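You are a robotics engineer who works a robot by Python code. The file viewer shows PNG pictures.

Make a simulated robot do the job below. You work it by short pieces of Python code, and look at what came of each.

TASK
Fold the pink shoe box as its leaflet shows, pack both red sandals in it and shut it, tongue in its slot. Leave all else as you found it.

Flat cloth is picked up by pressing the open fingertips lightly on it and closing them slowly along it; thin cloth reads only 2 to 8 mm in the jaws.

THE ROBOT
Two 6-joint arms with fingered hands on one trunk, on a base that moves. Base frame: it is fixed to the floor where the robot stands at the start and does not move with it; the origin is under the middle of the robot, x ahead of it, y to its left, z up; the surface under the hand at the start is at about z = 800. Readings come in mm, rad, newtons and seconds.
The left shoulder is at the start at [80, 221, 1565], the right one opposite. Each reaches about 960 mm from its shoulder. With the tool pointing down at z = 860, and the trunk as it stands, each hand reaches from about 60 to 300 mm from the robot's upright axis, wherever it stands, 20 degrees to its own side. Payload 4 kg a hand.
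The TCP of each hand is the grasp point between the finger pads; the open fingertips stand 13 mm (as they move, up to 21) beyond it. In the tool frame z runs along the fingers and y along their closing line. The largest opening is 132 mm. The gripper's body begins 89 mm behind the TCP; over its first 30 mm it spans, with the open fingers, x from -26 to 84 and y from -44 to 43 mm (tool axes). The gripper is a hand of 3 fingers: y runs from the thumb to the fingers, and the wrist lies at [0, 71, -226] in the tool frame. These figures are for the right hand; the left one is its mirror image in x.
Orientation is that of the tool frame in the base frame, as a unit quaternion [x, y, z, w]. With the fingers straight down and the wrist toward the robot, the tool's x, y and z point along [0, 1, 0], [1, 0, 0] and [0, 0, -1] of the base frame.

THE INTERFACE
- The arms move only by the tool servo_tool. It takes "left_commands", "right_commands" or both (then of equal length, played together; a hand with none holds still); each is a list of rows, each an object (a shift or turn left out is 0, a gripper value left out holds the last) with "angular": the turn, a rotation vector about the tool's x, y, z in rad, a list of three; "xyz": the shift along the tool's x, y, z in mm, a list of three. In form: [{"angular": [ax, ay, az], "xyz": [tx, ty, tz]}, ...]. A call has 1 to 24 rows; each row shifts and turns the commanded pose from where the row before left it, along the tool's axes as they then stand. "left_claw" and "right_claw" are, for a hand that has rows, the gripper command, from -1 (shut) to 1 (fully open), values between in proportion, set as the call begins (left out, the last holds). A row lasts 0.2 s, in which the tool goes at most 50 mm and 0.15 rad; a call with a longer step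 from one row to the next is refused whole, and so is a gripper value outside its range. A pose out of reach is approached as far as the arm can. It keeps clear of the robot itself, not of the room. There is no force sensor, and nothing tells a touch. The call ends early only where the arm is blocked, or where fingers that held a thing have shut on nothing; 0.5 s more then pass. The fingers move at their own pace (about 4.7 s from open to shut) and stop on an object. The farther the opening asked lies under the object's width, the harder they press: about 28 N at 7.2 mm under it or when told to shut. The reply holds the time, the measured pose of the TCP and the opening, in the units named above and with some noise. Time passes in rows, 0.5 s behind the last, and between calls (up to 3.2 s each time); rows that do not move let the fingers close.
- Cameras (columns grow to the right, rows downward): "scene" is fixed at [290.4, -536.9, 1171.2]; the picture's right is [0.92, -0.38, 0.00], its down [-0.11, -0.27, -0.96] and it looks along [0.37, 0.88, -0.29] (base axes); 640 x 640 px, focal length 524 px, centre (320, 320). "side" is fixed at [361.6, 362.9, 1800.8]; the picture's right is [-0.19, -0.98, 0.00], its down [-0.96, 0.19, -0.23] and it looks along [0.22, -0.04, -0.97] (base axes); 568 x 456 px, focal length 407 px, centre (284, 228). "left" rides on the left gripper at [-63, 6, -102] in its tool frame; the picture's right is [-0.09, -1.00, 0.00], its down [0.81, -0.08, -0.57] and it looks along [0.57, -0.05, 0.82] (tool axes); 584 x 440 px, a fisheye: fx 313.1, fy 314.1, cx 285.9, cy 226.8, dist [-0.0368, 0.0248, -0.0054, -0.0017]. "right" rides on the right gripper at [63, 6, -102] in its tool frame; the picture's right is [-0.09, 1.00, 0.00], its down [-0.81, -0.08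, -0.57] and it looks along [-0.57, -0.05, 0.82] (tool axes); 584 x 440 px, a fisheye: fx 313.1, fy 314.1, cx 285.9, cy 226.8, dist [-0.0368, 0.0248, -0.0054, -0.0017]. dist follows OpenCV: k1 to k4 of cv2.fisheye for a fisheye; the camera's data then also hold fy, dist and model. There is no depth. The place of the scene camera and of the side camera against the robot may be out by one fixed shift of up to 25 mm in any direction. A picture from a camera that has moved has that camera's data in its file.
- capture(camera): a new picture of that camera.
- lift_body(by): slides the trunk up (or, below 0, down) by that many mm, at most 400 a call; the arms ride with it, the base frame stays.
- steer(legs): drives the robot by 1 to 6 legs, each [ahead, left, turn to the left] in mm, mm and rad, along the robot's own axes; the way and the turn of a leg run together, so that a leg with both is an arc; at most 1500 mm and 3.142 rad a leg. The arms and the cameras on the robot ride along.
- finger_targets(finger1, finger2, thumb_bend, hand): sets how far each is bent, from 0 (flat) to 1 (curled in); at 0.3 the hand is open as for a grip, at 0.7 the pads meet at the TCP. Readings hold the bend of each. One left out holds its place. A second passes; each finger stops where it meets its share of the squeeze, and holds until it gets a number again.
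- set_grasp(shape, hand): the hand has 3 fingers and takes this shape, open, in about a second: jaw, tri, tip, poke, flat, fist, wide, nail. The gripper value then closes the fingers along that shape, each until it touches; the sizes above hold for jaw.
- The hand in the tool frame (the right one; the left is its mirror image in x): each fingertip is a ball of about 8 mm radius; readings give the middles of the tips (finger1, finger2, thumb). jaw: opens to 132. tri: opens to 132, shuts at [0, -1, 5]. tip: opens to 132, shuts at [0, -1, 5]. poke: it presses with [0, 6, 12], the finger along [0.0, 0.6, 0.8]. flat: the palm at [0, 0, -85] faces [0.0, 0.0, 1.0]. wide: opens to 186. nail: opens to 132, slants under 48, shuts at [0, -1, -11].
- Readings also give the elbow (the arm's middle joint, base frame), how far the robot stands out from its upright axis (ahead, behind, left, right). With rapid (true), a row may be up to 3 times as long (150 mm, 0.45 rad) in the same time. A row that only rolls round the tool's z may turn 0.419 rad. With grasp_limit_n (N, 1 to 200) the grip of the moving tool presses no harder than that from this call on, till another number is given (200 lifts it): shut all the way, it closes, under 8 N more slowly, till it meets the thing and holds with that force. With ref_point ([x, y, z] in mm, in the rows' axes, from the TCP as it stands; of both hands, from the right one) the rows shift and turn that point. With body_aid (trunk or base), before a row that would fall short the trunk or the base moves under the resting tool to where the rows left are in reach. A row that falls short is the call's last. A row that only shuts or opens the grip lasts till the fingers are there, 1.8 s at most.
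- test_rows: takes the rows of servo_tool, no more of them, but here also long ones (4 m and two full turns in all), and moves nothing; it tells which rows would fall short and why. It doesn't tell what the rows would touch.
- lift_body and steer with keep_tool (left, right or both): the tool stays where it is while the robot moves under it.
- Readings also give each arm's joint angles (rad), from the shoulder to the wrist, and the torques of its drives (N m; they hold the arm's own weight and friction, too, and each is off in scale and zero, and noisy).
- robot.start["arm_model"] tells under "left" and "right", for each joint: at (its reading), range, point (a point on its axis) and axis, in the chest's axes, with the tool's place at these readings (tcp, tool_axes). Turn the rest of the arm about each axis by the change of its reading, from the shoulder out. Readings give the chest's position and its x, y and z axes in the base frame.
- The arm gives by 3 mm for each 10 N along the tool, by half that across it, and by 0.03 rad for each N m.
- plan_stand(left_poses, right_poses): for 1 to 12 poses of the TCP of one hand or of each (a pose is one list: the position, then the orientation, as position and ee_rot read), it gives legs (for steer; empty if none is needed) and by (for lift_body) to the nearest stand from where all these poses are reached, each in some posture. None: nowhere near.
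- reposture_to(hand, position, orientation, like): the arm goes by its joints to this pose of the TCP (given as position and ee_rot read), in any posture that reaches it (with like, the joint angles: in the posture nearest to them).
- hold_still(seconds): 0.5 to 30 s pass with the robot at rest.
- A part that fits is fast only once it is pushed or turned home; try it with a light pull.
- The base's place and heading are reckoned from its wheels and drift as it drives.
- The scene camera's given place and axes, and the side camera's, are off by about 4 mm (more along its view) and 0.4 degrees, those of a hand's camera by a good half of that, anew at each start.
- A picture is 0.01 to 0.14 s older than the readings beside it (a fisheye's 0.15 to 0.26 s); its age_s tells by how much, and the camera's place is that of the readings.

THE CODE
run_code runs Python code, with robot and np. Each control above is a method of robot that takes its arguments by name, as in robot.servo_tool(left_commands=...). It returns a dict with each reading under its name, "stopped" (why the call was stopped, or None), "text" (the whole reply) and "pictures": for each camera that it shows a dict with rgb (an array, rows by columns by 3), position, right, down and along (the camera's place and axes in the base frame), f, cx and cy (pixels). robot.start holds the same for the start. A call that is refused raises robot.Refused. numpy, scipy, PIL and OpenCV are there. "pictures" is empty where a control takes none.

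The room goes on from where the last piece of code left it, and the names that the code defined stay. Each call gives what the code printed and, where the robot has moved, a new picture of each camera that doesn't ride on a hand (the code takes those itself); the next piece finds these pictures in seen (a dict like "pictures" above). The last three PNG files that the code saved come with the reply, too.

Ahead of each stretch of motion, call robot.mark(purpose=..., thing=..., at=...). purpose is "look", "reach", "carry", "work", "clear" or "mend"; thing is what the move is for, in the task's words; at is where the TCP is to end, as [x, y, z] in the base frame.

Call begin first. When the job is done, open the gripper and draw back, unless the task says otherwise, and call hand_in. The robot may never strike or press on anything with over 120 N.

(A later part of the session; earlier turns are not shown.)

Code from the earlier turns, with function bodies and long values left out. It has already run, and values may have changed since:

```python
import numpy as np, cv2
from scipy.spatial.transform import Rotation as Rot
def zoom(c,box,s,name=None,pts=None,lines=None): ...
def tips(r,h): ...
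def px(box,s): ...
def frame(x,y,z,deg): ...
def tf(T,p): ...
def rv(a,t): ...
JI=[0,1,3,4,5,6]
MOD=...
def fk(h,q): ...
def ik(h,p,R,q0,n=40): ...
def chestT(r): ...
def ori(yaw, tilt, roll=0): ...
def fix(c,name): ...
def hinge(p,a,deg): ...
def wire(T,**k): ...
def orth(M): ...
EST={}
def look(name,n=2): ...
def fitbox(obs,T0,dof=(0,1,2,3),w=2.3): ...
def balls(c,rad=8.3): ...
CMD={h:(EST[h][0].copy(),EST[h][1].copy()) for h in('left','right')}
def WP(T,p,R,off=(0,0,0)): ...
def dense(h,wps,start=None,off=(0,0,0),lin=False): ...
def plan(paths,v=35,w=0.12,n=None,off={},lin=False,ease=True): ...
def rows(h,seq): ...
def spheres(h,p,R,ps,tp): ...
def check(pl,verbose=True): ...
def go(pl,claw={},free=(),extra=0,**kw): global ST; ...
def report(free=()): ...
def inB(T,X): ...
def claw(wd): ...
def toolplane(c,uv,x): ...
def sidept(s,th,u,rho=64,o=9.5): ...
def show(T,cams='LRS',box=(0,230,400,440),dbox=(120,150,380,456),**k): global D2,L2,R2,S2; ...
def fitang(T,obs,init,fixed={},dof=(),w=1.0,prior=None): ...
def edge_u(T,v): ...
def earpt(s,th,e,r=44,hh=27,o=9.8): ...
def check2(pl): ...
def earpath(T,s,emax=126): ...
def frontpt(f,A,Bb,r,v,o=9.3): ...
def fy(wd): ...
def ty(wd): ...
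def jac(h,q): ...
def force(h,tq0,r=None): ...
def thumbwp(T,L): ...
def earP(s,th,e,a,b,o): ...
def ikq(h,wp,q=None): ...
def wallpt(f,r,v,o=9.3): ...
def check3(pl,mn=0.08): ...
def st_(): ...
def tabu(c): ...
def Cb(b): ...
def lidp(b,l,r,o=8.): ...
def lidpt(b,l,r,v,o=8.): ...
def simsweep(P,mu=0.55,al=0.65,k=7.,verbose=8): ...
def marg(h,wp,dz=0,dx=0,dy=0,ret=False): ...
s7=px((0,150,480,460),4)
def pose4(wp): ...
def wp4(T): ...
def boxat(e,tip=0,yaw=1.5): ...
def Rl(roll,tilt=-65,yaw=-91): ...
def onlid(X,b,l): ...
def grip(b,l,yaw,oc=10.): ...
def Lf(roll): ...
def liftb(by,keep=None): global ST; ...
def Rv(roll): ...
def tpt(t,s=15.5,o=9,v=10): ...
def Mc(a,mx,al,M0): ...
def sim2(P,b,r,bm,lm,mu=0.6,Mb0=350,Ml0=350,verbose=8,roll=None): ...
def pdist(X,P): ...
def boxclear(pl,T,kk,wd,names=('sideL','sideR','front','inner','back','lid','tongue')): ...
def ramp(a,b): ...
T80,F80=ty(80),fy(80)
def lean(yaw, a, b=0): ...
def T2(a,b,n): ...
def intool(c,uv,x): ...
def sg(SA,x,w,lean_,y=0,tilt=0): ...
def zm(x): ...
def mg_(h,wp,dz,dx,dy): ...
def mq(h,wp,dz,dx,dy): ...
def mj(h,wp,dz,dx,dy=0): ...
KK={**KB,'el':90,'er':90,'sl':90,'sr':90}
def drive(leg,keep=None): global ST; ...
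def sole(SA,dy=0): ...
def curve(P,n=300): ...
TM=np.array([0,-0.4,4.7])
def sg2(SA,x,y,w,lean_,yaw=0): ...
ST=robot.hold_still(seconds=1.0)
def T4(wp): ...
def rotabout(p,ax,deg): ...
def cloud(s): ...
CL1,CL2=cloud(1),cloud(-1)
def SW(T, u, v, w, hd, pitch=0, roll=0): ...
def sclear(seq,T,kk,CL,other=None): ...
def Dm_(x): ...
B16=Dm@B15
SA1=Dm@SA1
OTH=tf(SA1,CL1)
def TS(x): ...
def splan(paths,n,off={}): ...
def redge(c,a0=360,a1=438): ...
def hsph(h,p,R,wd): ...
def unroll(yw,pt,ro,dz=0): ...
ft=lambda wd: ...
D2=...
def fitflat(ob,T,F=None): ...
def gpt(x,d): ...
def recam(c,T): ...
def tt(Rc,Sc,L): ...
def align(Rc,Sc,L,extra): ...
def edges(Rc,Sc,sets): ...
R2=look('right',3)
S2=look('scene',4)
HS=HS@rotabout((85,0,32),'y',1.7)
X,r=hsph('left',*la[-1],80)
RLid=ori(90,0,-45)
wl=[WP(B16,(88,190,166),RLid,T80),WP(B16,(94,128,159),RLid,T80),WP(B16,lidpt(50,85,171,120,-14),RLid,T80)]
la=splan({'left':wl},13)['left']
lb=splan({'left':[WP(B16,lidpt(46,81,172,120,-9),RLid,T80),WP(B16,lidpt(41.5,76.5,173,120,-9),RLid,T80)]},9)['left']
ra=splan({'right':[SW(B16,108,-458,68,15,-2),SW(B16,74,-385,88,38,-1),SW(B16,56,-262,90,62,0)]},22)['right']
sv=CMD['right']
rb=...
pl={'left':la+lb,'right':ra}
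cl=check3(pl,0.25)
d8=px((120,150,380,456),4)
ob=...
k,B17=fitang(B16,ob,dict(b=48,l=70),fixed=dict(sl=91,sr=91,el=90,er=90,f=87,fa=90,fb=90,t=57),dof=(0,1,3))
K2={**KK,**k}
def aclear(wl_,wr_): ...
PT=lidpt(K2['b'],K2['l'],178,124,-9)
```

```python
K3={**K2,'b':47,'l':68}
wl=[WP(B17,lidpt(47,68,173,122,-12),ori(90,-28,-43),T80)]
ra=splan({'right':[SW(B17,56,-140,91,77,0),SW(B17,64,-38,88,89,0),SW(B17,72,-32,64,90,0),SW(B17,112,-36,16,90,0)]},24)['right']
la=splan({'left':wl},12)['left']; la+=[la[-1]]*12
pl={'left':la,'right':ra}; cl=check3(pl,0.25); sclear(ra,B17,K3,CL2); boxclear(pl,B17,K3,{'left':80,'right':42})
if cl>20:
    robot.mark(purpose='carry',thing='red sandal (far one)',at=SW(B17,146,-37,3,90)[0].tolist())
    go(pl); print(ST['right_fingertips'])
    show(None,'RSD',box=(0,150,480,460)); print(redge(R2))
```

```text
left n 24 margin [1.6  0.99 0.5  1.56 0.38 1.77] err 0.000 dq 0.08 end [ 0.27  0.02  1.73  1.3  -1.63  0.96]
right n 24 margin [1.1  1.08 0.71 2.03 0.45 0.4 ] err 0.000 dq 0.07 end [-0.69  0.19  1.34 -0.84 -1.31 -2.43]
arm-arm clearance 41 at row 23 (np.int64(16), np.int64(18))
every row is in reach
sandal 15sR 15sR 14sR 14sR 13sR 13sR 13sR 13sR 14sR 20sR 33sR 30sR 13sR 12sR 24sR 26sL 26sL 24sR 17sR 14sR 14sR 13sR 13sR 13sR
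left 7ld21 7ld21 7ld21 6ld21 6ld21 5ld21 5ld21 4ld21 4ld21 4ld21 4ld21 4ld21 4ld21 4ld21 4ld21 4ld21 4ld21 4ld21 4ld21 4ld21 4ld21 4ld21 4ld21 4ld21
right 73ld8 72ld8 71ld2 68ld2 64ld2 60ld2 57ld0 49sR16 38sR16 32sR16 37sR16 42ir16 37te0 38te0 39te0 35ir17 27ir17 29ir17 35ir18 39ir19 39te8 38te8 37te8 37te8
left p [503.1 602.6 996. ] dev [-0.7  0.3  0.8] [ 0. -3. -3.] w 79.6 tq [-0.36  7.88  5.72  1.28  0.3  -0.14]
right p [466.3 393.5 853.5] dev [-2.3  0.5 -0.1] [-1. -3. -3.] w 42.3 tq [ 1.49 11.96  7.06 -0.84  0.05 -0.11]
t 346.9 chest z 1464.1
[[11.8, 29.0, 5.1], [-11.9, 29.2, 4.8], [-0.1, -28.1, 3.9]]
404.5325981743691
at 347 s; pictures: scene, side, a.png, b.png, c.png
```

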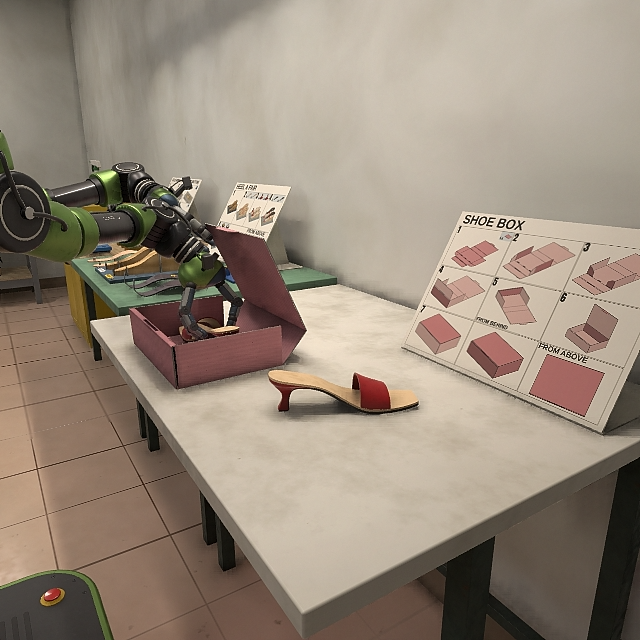

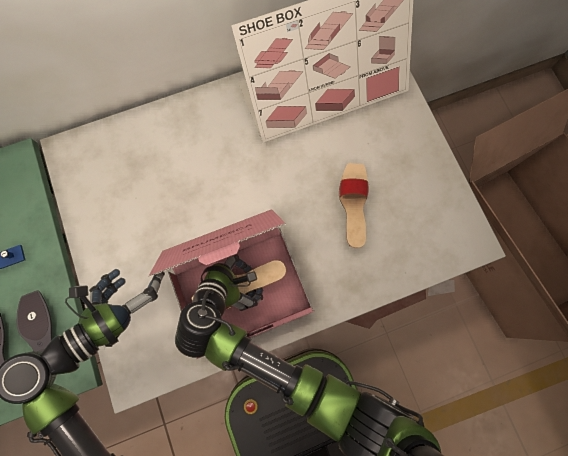

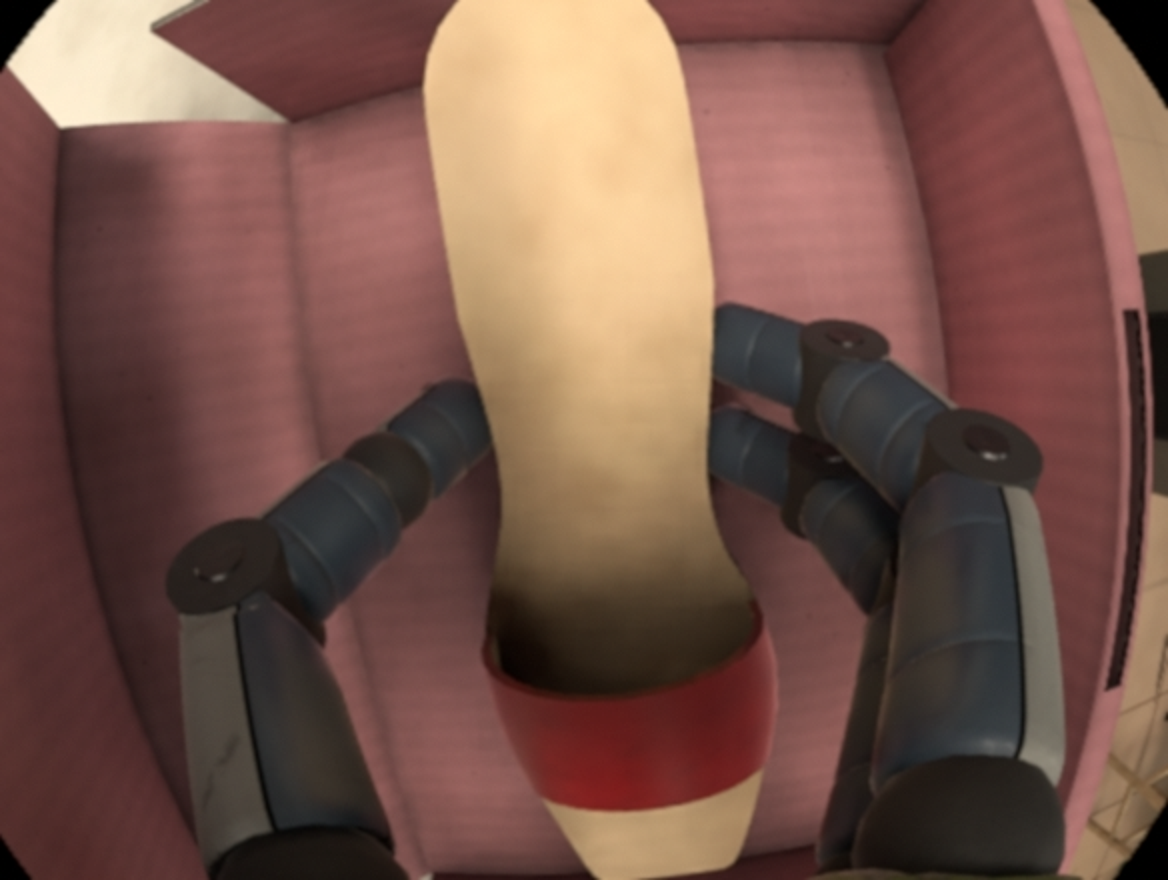

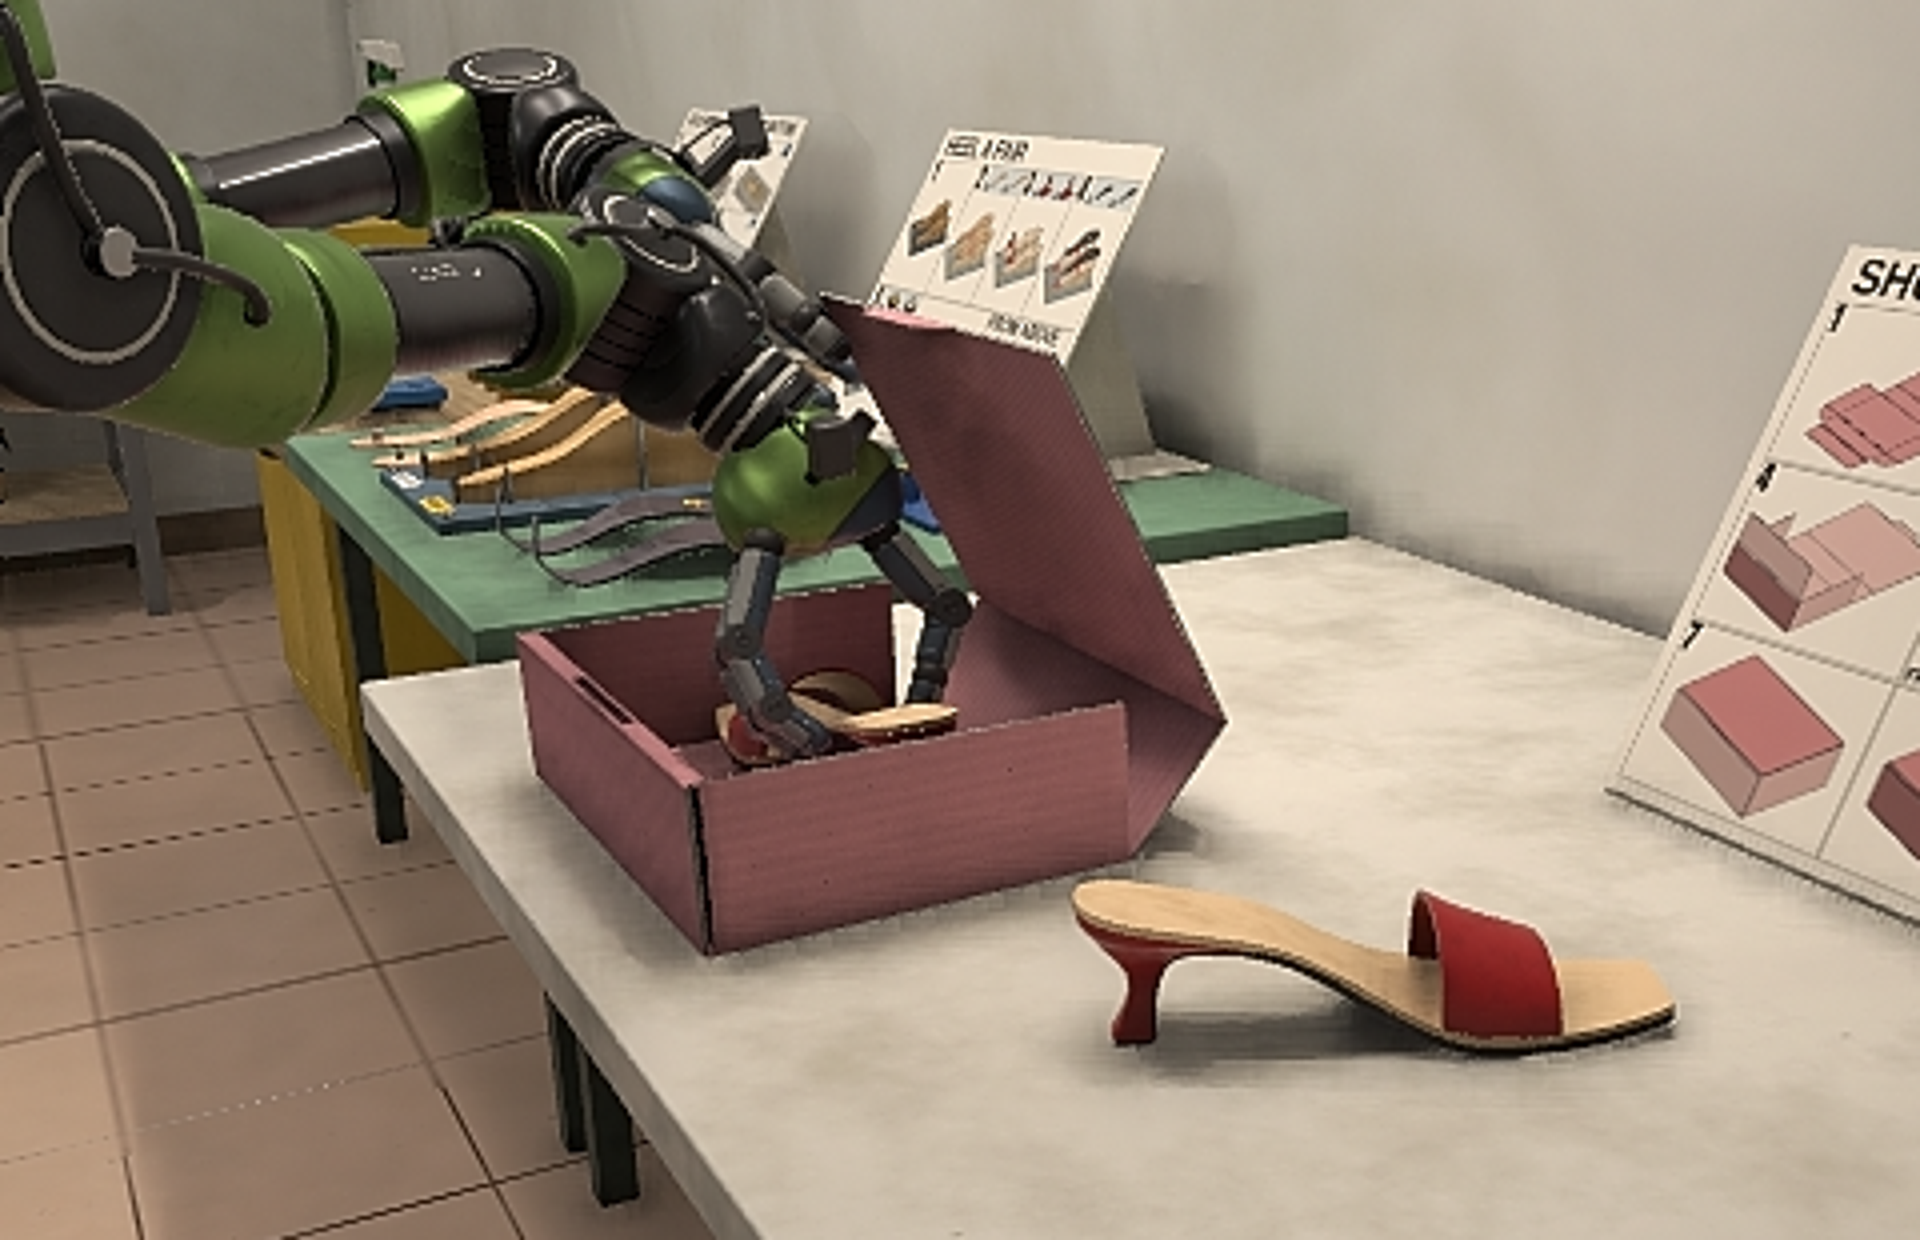

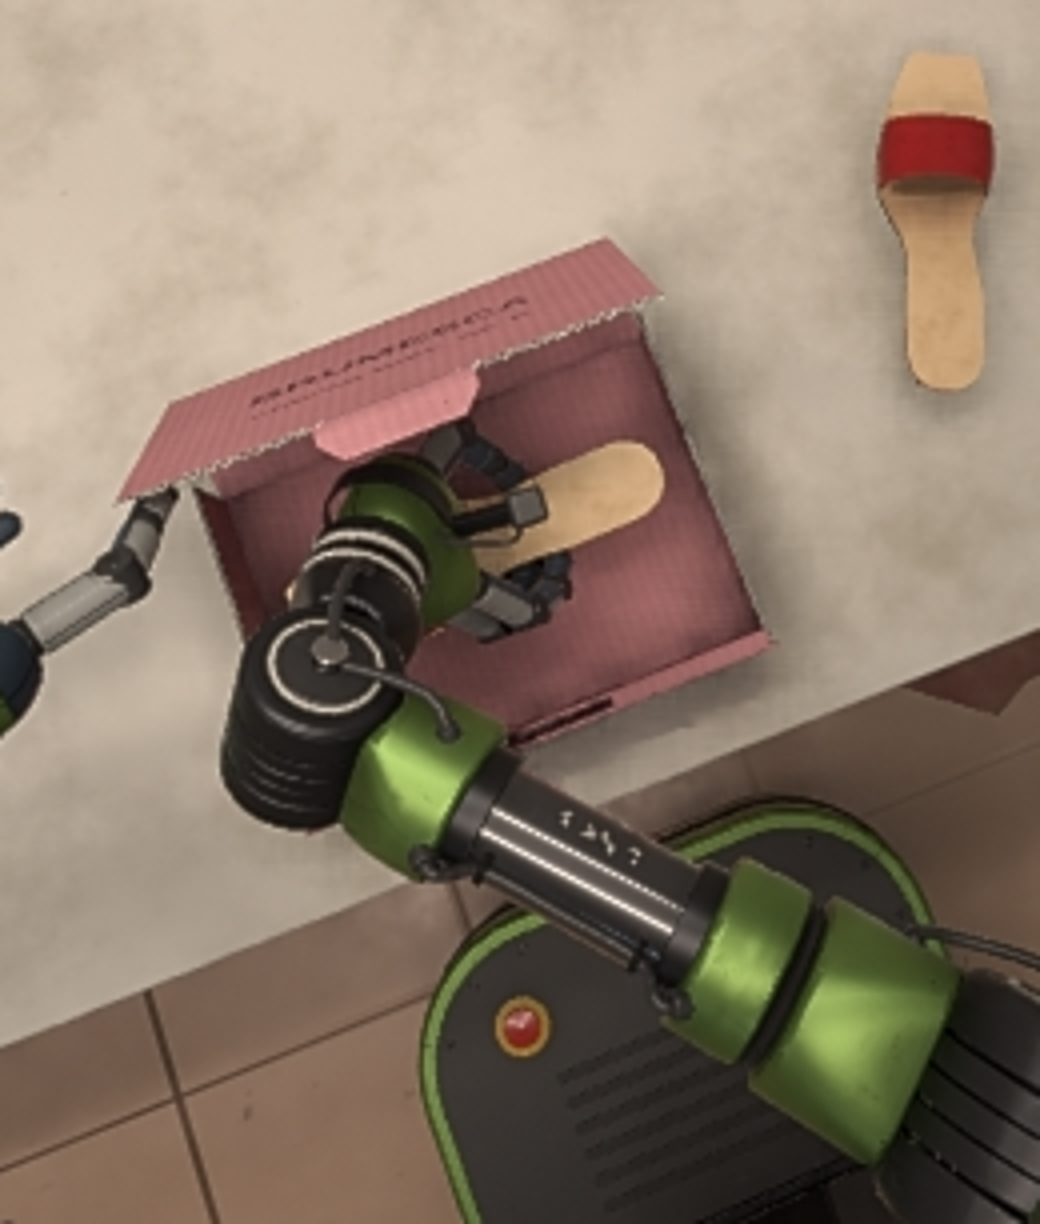

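```python
ra=splan({'right':[SW(B17,140,-37,9,90,0),SW(B17,151,-37,1.5,90,0)]},8)['right']
pl={'right':ra}; cl=check3(pl,0.25); sclear(ra,B17,K3,CL2); boxclear(pl,B17,K3,{'right':56})
if cl>5:
    robot.mark(purpose='carry',thing='red sandal (far one)',at=ra[-1][0].tolist())
    if go(pl):
        R2=look('right'); print(redge(R2))
        robot.mark(purpose='clear',thing='red sandal (far one)',at=ra[-1][0].tolist())
        go({'right':[ra[-1]]*2},claw={'right':claw(58)})
    show(None,'RSD',box=(0,150,480,460)); print(redge(R2))
for x in(80,86):
  gx,gz=gpt(x,-1)
  for dz in(15,0,-15,-30):
    print(x,dz,[ (lambda b:'   --    ' if b[1] is None else 'e%.2f w%.2f'%(b[2][2],2.01+b[2][4]))(marg('right',sg2(SA1,gx,0.5,gz,ln,0),dz,ret=True)) for ln in(18,21,24,27,30)])
```

```text
right n 8 margin [1.18 1.34 1.13 2.02 0.7  0.57] err 0.000 dq 0.04 end [-0.64  0.28  1.16 -0.85 -1.21 -2.41]
arm-arm clearance 12 at row 7 (np.int64(16), np.int64(18))
every row is in reach
sandal 13sR 12sR 12be 9be 6be 2be 0be 0be
right 36te8 33te8 29te8 25te8 20ld0 16ld0 14ld0 14ld0
left p [503.1 602.7 996. ] dev [-0.7  0.4  0.8] [ 0. -3. -3.] w 79.6 tq [-0.43  7.61  5.74  1.23  0.28 -0.14]
right p [508.1 400.1 841.5] dev [0.9 1.7 2.4] [-1. -3. -3.] w 42.1 tq [ 0.31 13.93  6.92 -0.92  0.04 -0.14]
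t 348.8 chest z 1464.1
404.94537702489635
left p [503.1 602.7 996. ] dev [-0.7  0.4  0.8] [ 0. -3. -3.] w 79.6 tq [-0.53  7.45  5.85  1.27  0.23 -0.11]
right p [508.  400.1 841.7] dev [0.8 1.7 2.6] [ 0. -1. -2.] w 57.3 tq [ 0.1  12.45  6.28 -0.68 -0.24 -0.09]
t 350.2 chest z 1464.1
402.61110907567394
80 15 ['e0.62 w0.27', 'e0.42 w0.31', '   --    ', '   --    ', '   --    ']
80 0 ['e0.73 w0.21', 'e0.59 w0.23', 'e0.34 w0.30', '   --    ', '   --    ']
80 -15 ['e0.82 w0.15', 'e0.70 w0.16', 'e0.55 w0.19', '   --    ', '   --    ']
80 -30 ['e0.89 w0.11', 'e0.79 w0.11', 'e0.67 w0.12', 'e0.49 w0.16', '   --    ']
86 15 ['e0.52 w0.31', '   --    ', '   --    ', '   --    ', '   --    ']
86 0 ['e0.65 w0.24', 'e0.47 w0.28', '   --    ', '   --    ', '   --    ']
86 -15 ['e0.75 w0.18', 'e0.62 w0.20', 'e0.41 w0.26', '   --    ', '   --    ']
86 -30 ['e0.83 w0.13', 'e0.72 w0.14', 'e0.57 w0.17', 'e0.26 w0.27', '   --    ']
at 350 s; pictures: scene, side, a.png, b.png, c.png
```

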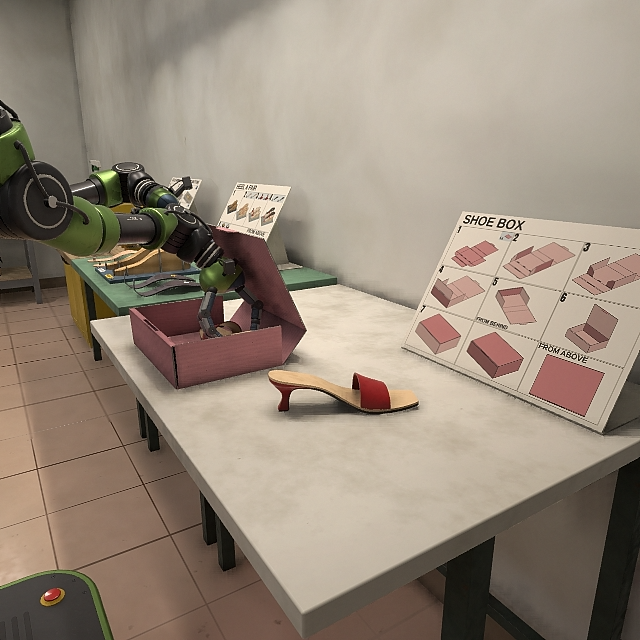

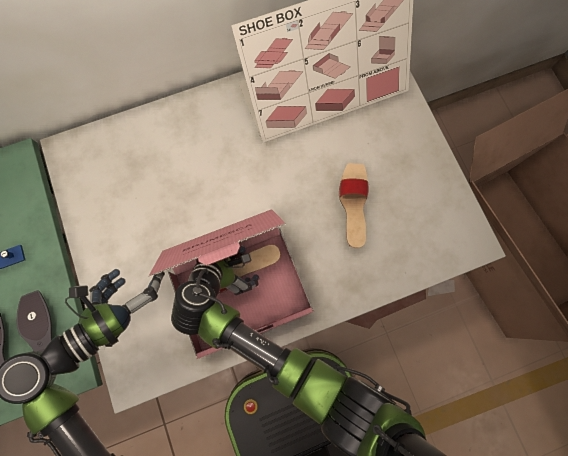

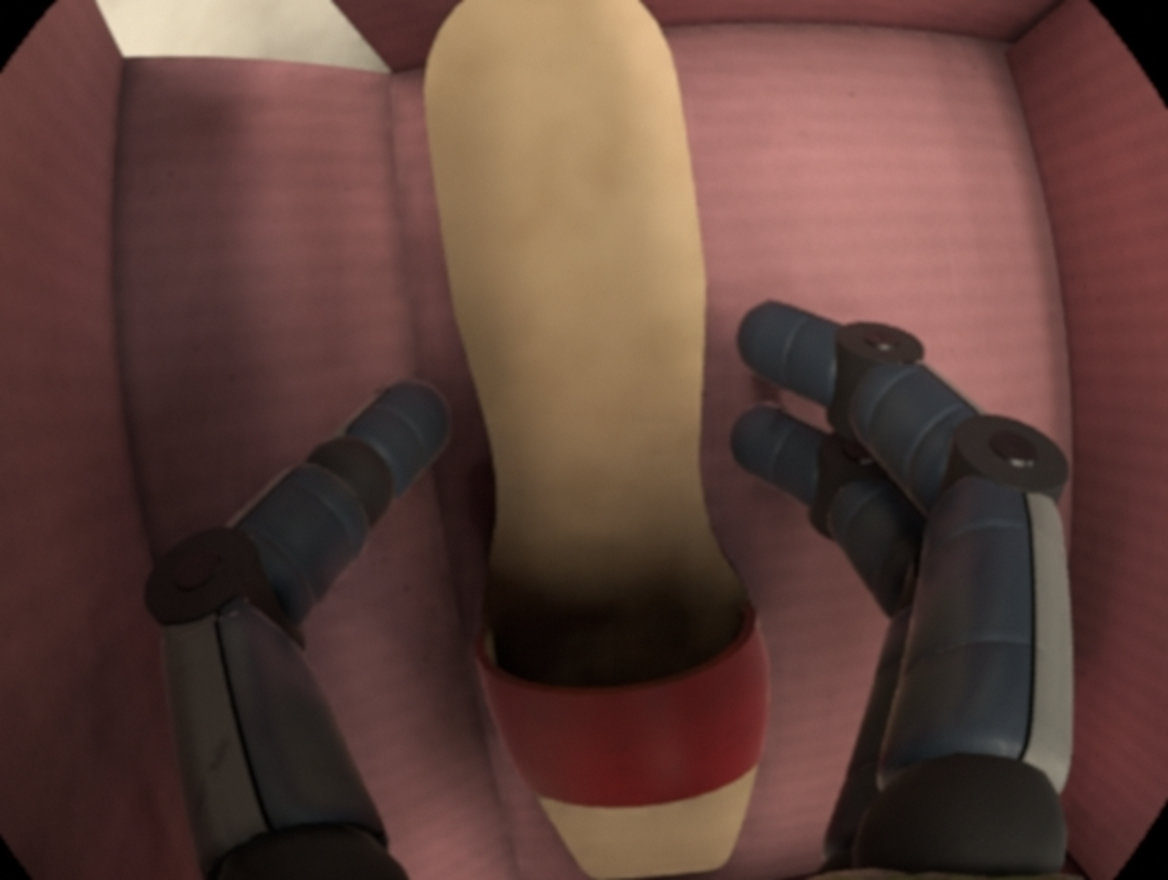

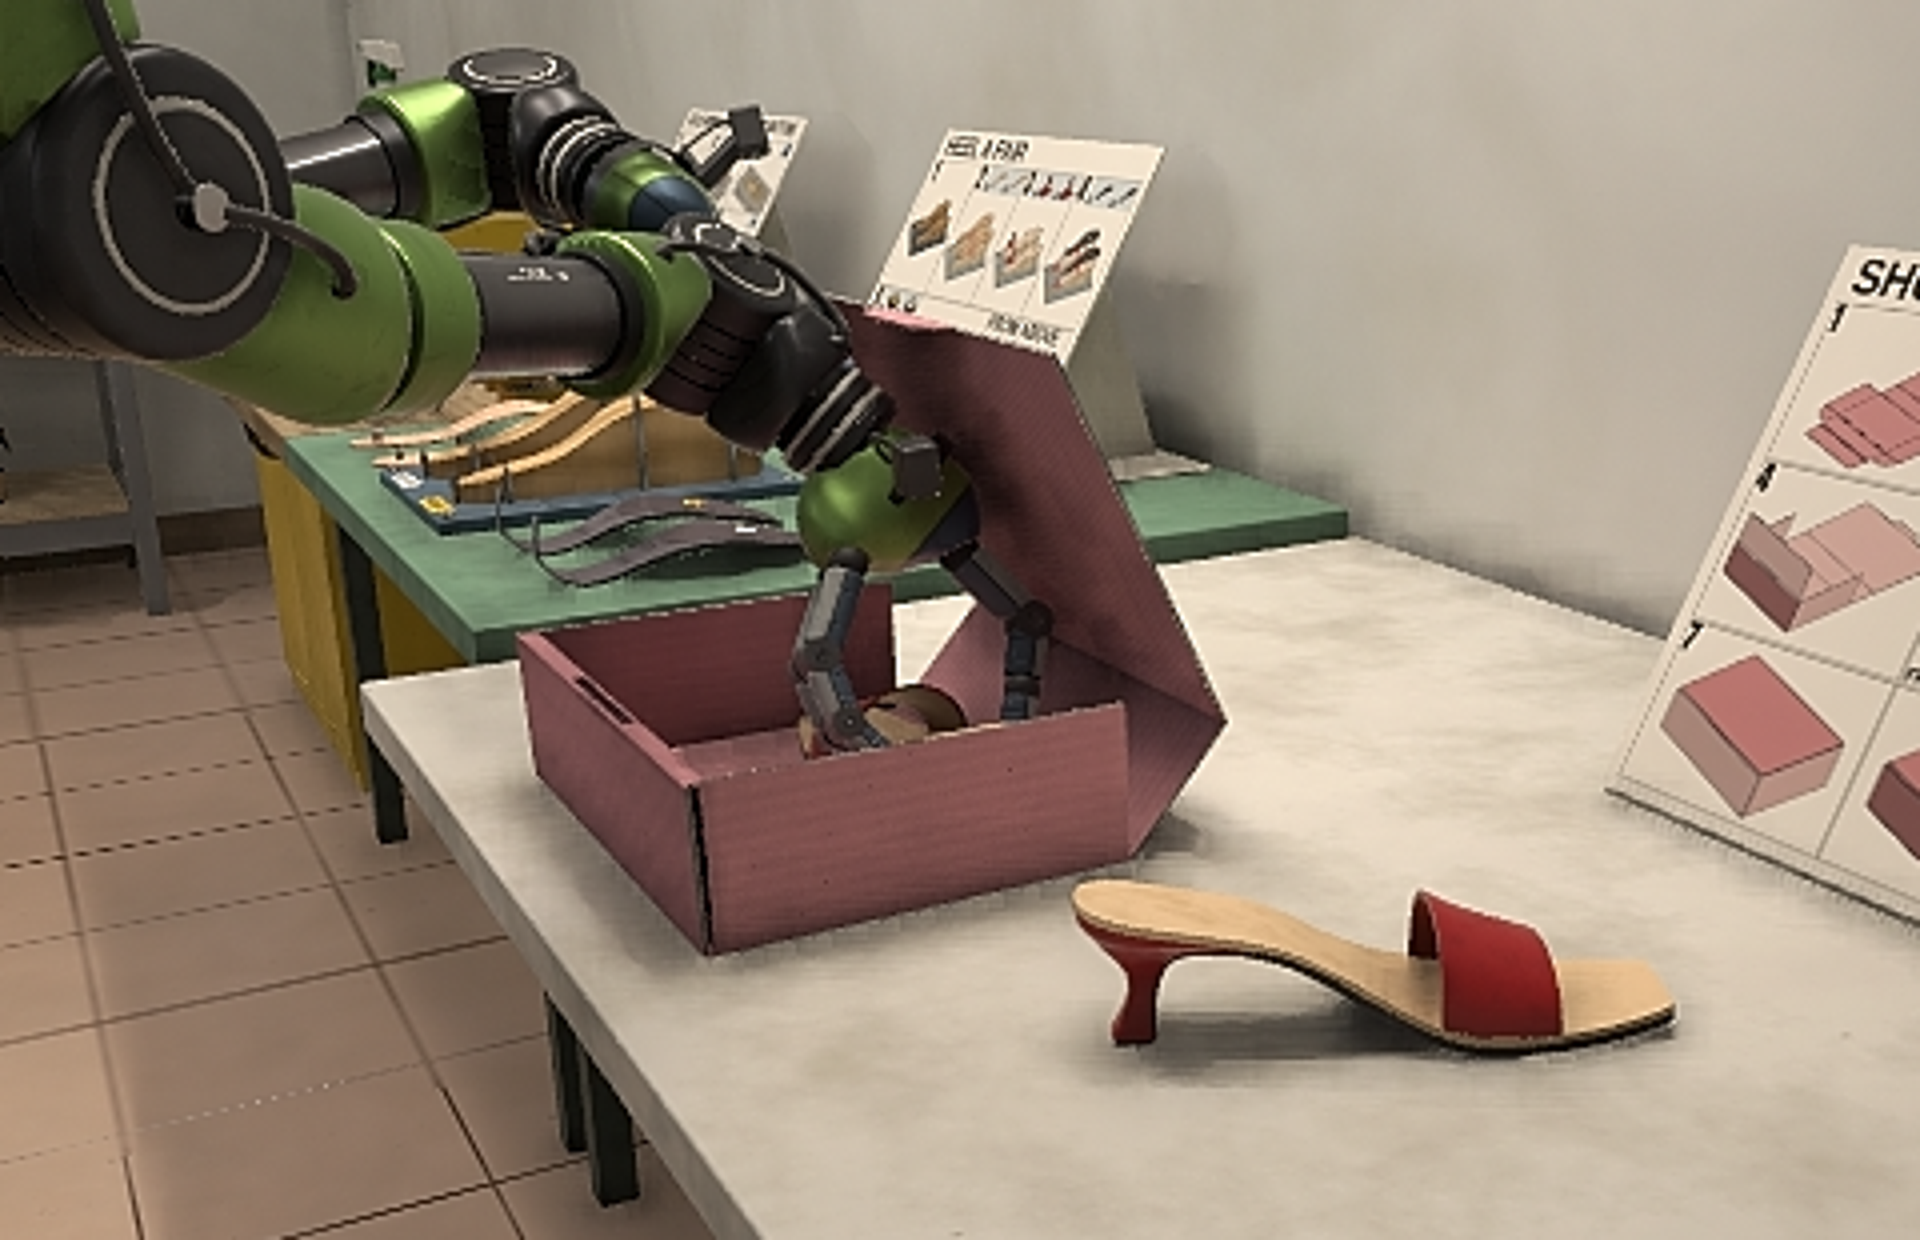

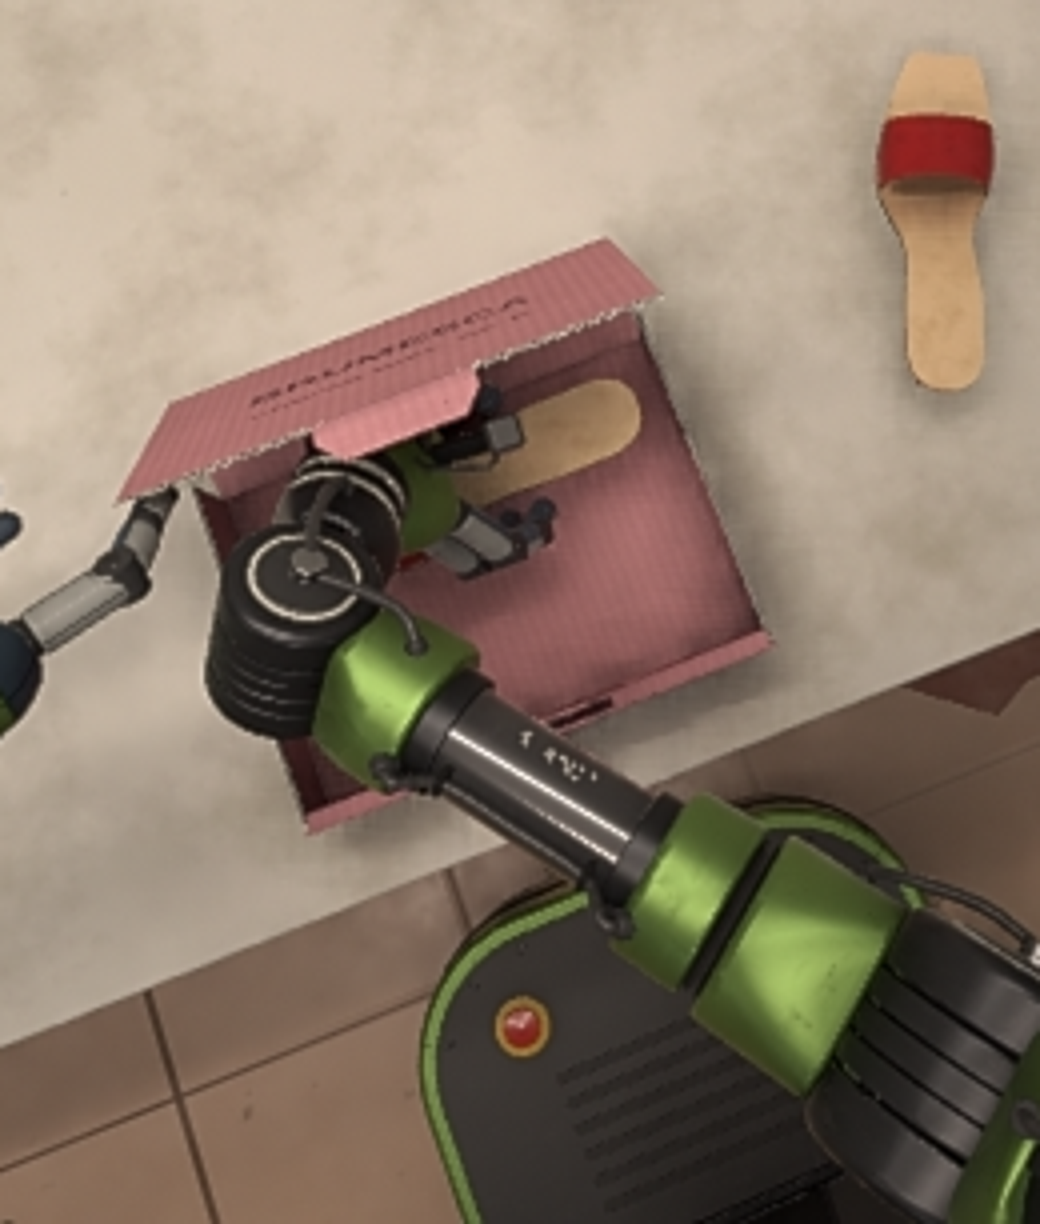

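```python
T=T4(EST['right'])@HS; c=tf(T,[85,0,32]); e=Rot.from_matrix(T[:3,:3]).as_euler('ZYX',degrees=True); SIN=frame(c[0],c[1],802,e[0])@frame(-85,-1,0,0); print(inB(B17,c),e)
IN1=tf(SIN,CL2); print(inB(B17,IN1).min(0),inB(B17,IN1).max(0))
def HW(u,v,w,hd,ln,ro=0,T=None): # tips' middle at (u,v,w); heading of the sandal; lean to its toe; ro>0 leans the top to its right
    return WP(B17 if T is None else T,(u,v,w),Rot.from_euler('ZXY',[hd,ro,ln],degrees=True).as_matrix()@ori(90,0,0),TM)
def hclear(h,seq,wd,P):
    o=[]
    for i,wp in enumerate(seq):
        X,r=hsph(h,*wp,wd[min(i,len(wd)-1)] if hasattr(wd,'__len__') else wd); d=np.linalg.norm(X[:,None]-P[None],axis=2).min(1)-r; o.append('%d/%d'%(d.min(),d.argmin()))
    print('pts',' '.join(o))
print(inB(B17,CMD['right'][0]+CMD['right'][1]@TM))
gx,gz=gpt(79,0); G5=sg2(SA1,gx,0.5,gz,21.5,3); print(inB(B17,tf(SA1,[gx,0,gz])),marg('right',G5,ret=True))
PG5=sg2(SA1,gx-2,0.5,gz+20,17,3)
wr=[HW(146,-33,64,87,24,-10),HW(100,-45,85,84,18,-8),HW(80,-110,108,64,10,0),HW(100,-215,106,22,4,12),HW(150,-303,80,-16,8,8),PG5]
pl=plan({'right':wr},v=32,w=0.125,off={'right':TM}); cl=check3(pl,0.08)
boxclear(pl,B17,K3,{'right':ramp(58,66)}); hclear('right',pl['right'],ramp(58,66),np.r_[IN1,OTH]); print([marg('right',w) for w in pl['right']])
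```

```text
[152.17 -36.11  35.67] [99.43 -0.1  -0.14]
[ 119.77 -121.11    2.  ] [192.85 103.93  60.5 ]
[151.11 -36.69  34.98]
[ 163.7  -321.37   36.34] (np.float64(0.2318929534721268), 4, array([ 0.15,  0.65,  0.63, -0.58, -1.78, -1.43]))
right n 21 margin [1.19 1.14 0.73 1.97 0.14 0.61] err 0.000 dq 0.19 end [ 0.14  0.52  0.93 -0.61 -1.86 -1.47]
arm-arm clearance 22 at row 0 (np.int64(16), np.int64(18))
every row is in reach
right 13ld0 15ld24 28te2 30te0 27te0 32sR21 23sR21 29sR21 26sR11 26sR16 27sR16 33sR16 44sR16 56sR16 71sR16 85ld10 92ld10 102ld10 108ld10 113ld10 118ld10
pts 8/21 25/21 33/21 38/21 41/21 43/21 49/21 59/21 73/21 79/16 65/21 50/21 39/21 33/21 33/21 30/21 27/21 22/21 19/21 16/21 14/11
[' 0.61/5', ' 0.65/5', ' 0.64/5', ' 0.63/5', ' 0.61/4', ' 0.56/4', ' 0.51/4', ' 0.47/4', ' 0.44/4', ' 0.40/4', ' 0.37/4', ' 0.33/4', ' 0.30/4', ' 0.26/4', ' 0.23/4', ' 0.21/4', ' 0.19/4', ' 0.17/4', ' 0.14/4', ' 0.14/4', ' 0.14/4']
at 350 s; pictures: scene, side
```

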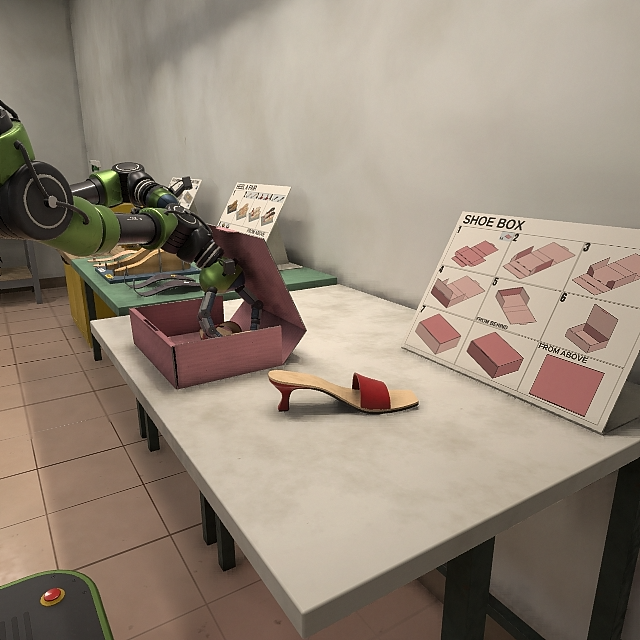

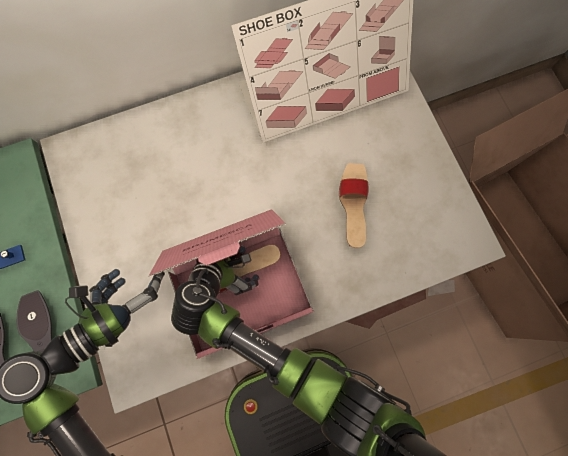

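```python
pl=plan({'right':wr+[G5]},v=30,w=0.12,n=24,off={'right':TM}); cl=check3(pl,0.08)
hclear('right',pl['right'],ramp(58,66),np.r_[IN1,OTH])
if cl>10:
    robot.mark(purpose='reach',thing='red sandal (near one)',at=G5[0].tolist())
    go(pl,claw={'right':claw(66)}); print(ST['right_fingertips'])
    R3=look('right',4); zoom(R3,(0,0,584,440),2,'c.png',None,sole(SA1)); 
    tp=EST['right'][0]+np.array(ST['right_fingertips'])@EST['right'][1].T; zoom(R3,(40,140,560,340),3,'a.png',np.array(tp))
    S2=look('scene',8); zoom(S2,(260,305,400,425),11,'b.png',tp)
    for X in inB(SA1,tp): print(X.round(1),'above mid',((X[2]-zm(X[0]))*0.87).round(1))
```

```text
right n 24 margin [1.19 1.14 0.6  1.95 0.14 0.61] err 0.000 dq 0.24 end [ 0.15  0.65  0.63 -0.58 -1.78 -1.43]
arm-arm clearance 21 at row 0 (np.int64(16), np.int64(18))
every row is in reach
pts 8/21 23/11 32/21 37/21 40/21 42/21 45/21 51/21 61/21 73/21 79/16 68/21 55/21 43/21 35/21 32/21 32/21 30/21 26/21 22/21 20/21 18/21 11/11 10/11
left p [504.4 602.6 995.4] dev [0.6 0.3 0.2] [ 0. -3. -3.] w 79.6 tq [-0.4   8.11  5.86  1.26  0.33 -0.16]
right p [569.7 117.3 839.7] dev [ 0.3 -0.7 -1. ] [ 2.  2. -3.] w 65.5 tq [ 0.71 17.12  5.53 -0.33 -0.73 -0.1 ]
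t 355.9 chest z 1465.3
[[12.2, 41.2, 4.2], [-11.3, 40.4, 5.2], [-0.6, -41.2, 3.4]]
[66.9 40.2 41.1] above mid -0.4
[88.4 40.5 31.5] above mid 1.0
[ 82.8 -41.5  35.4] above mid 1.2
at 356 s; pictures: scene, side, c.png, a.png, b.png
```

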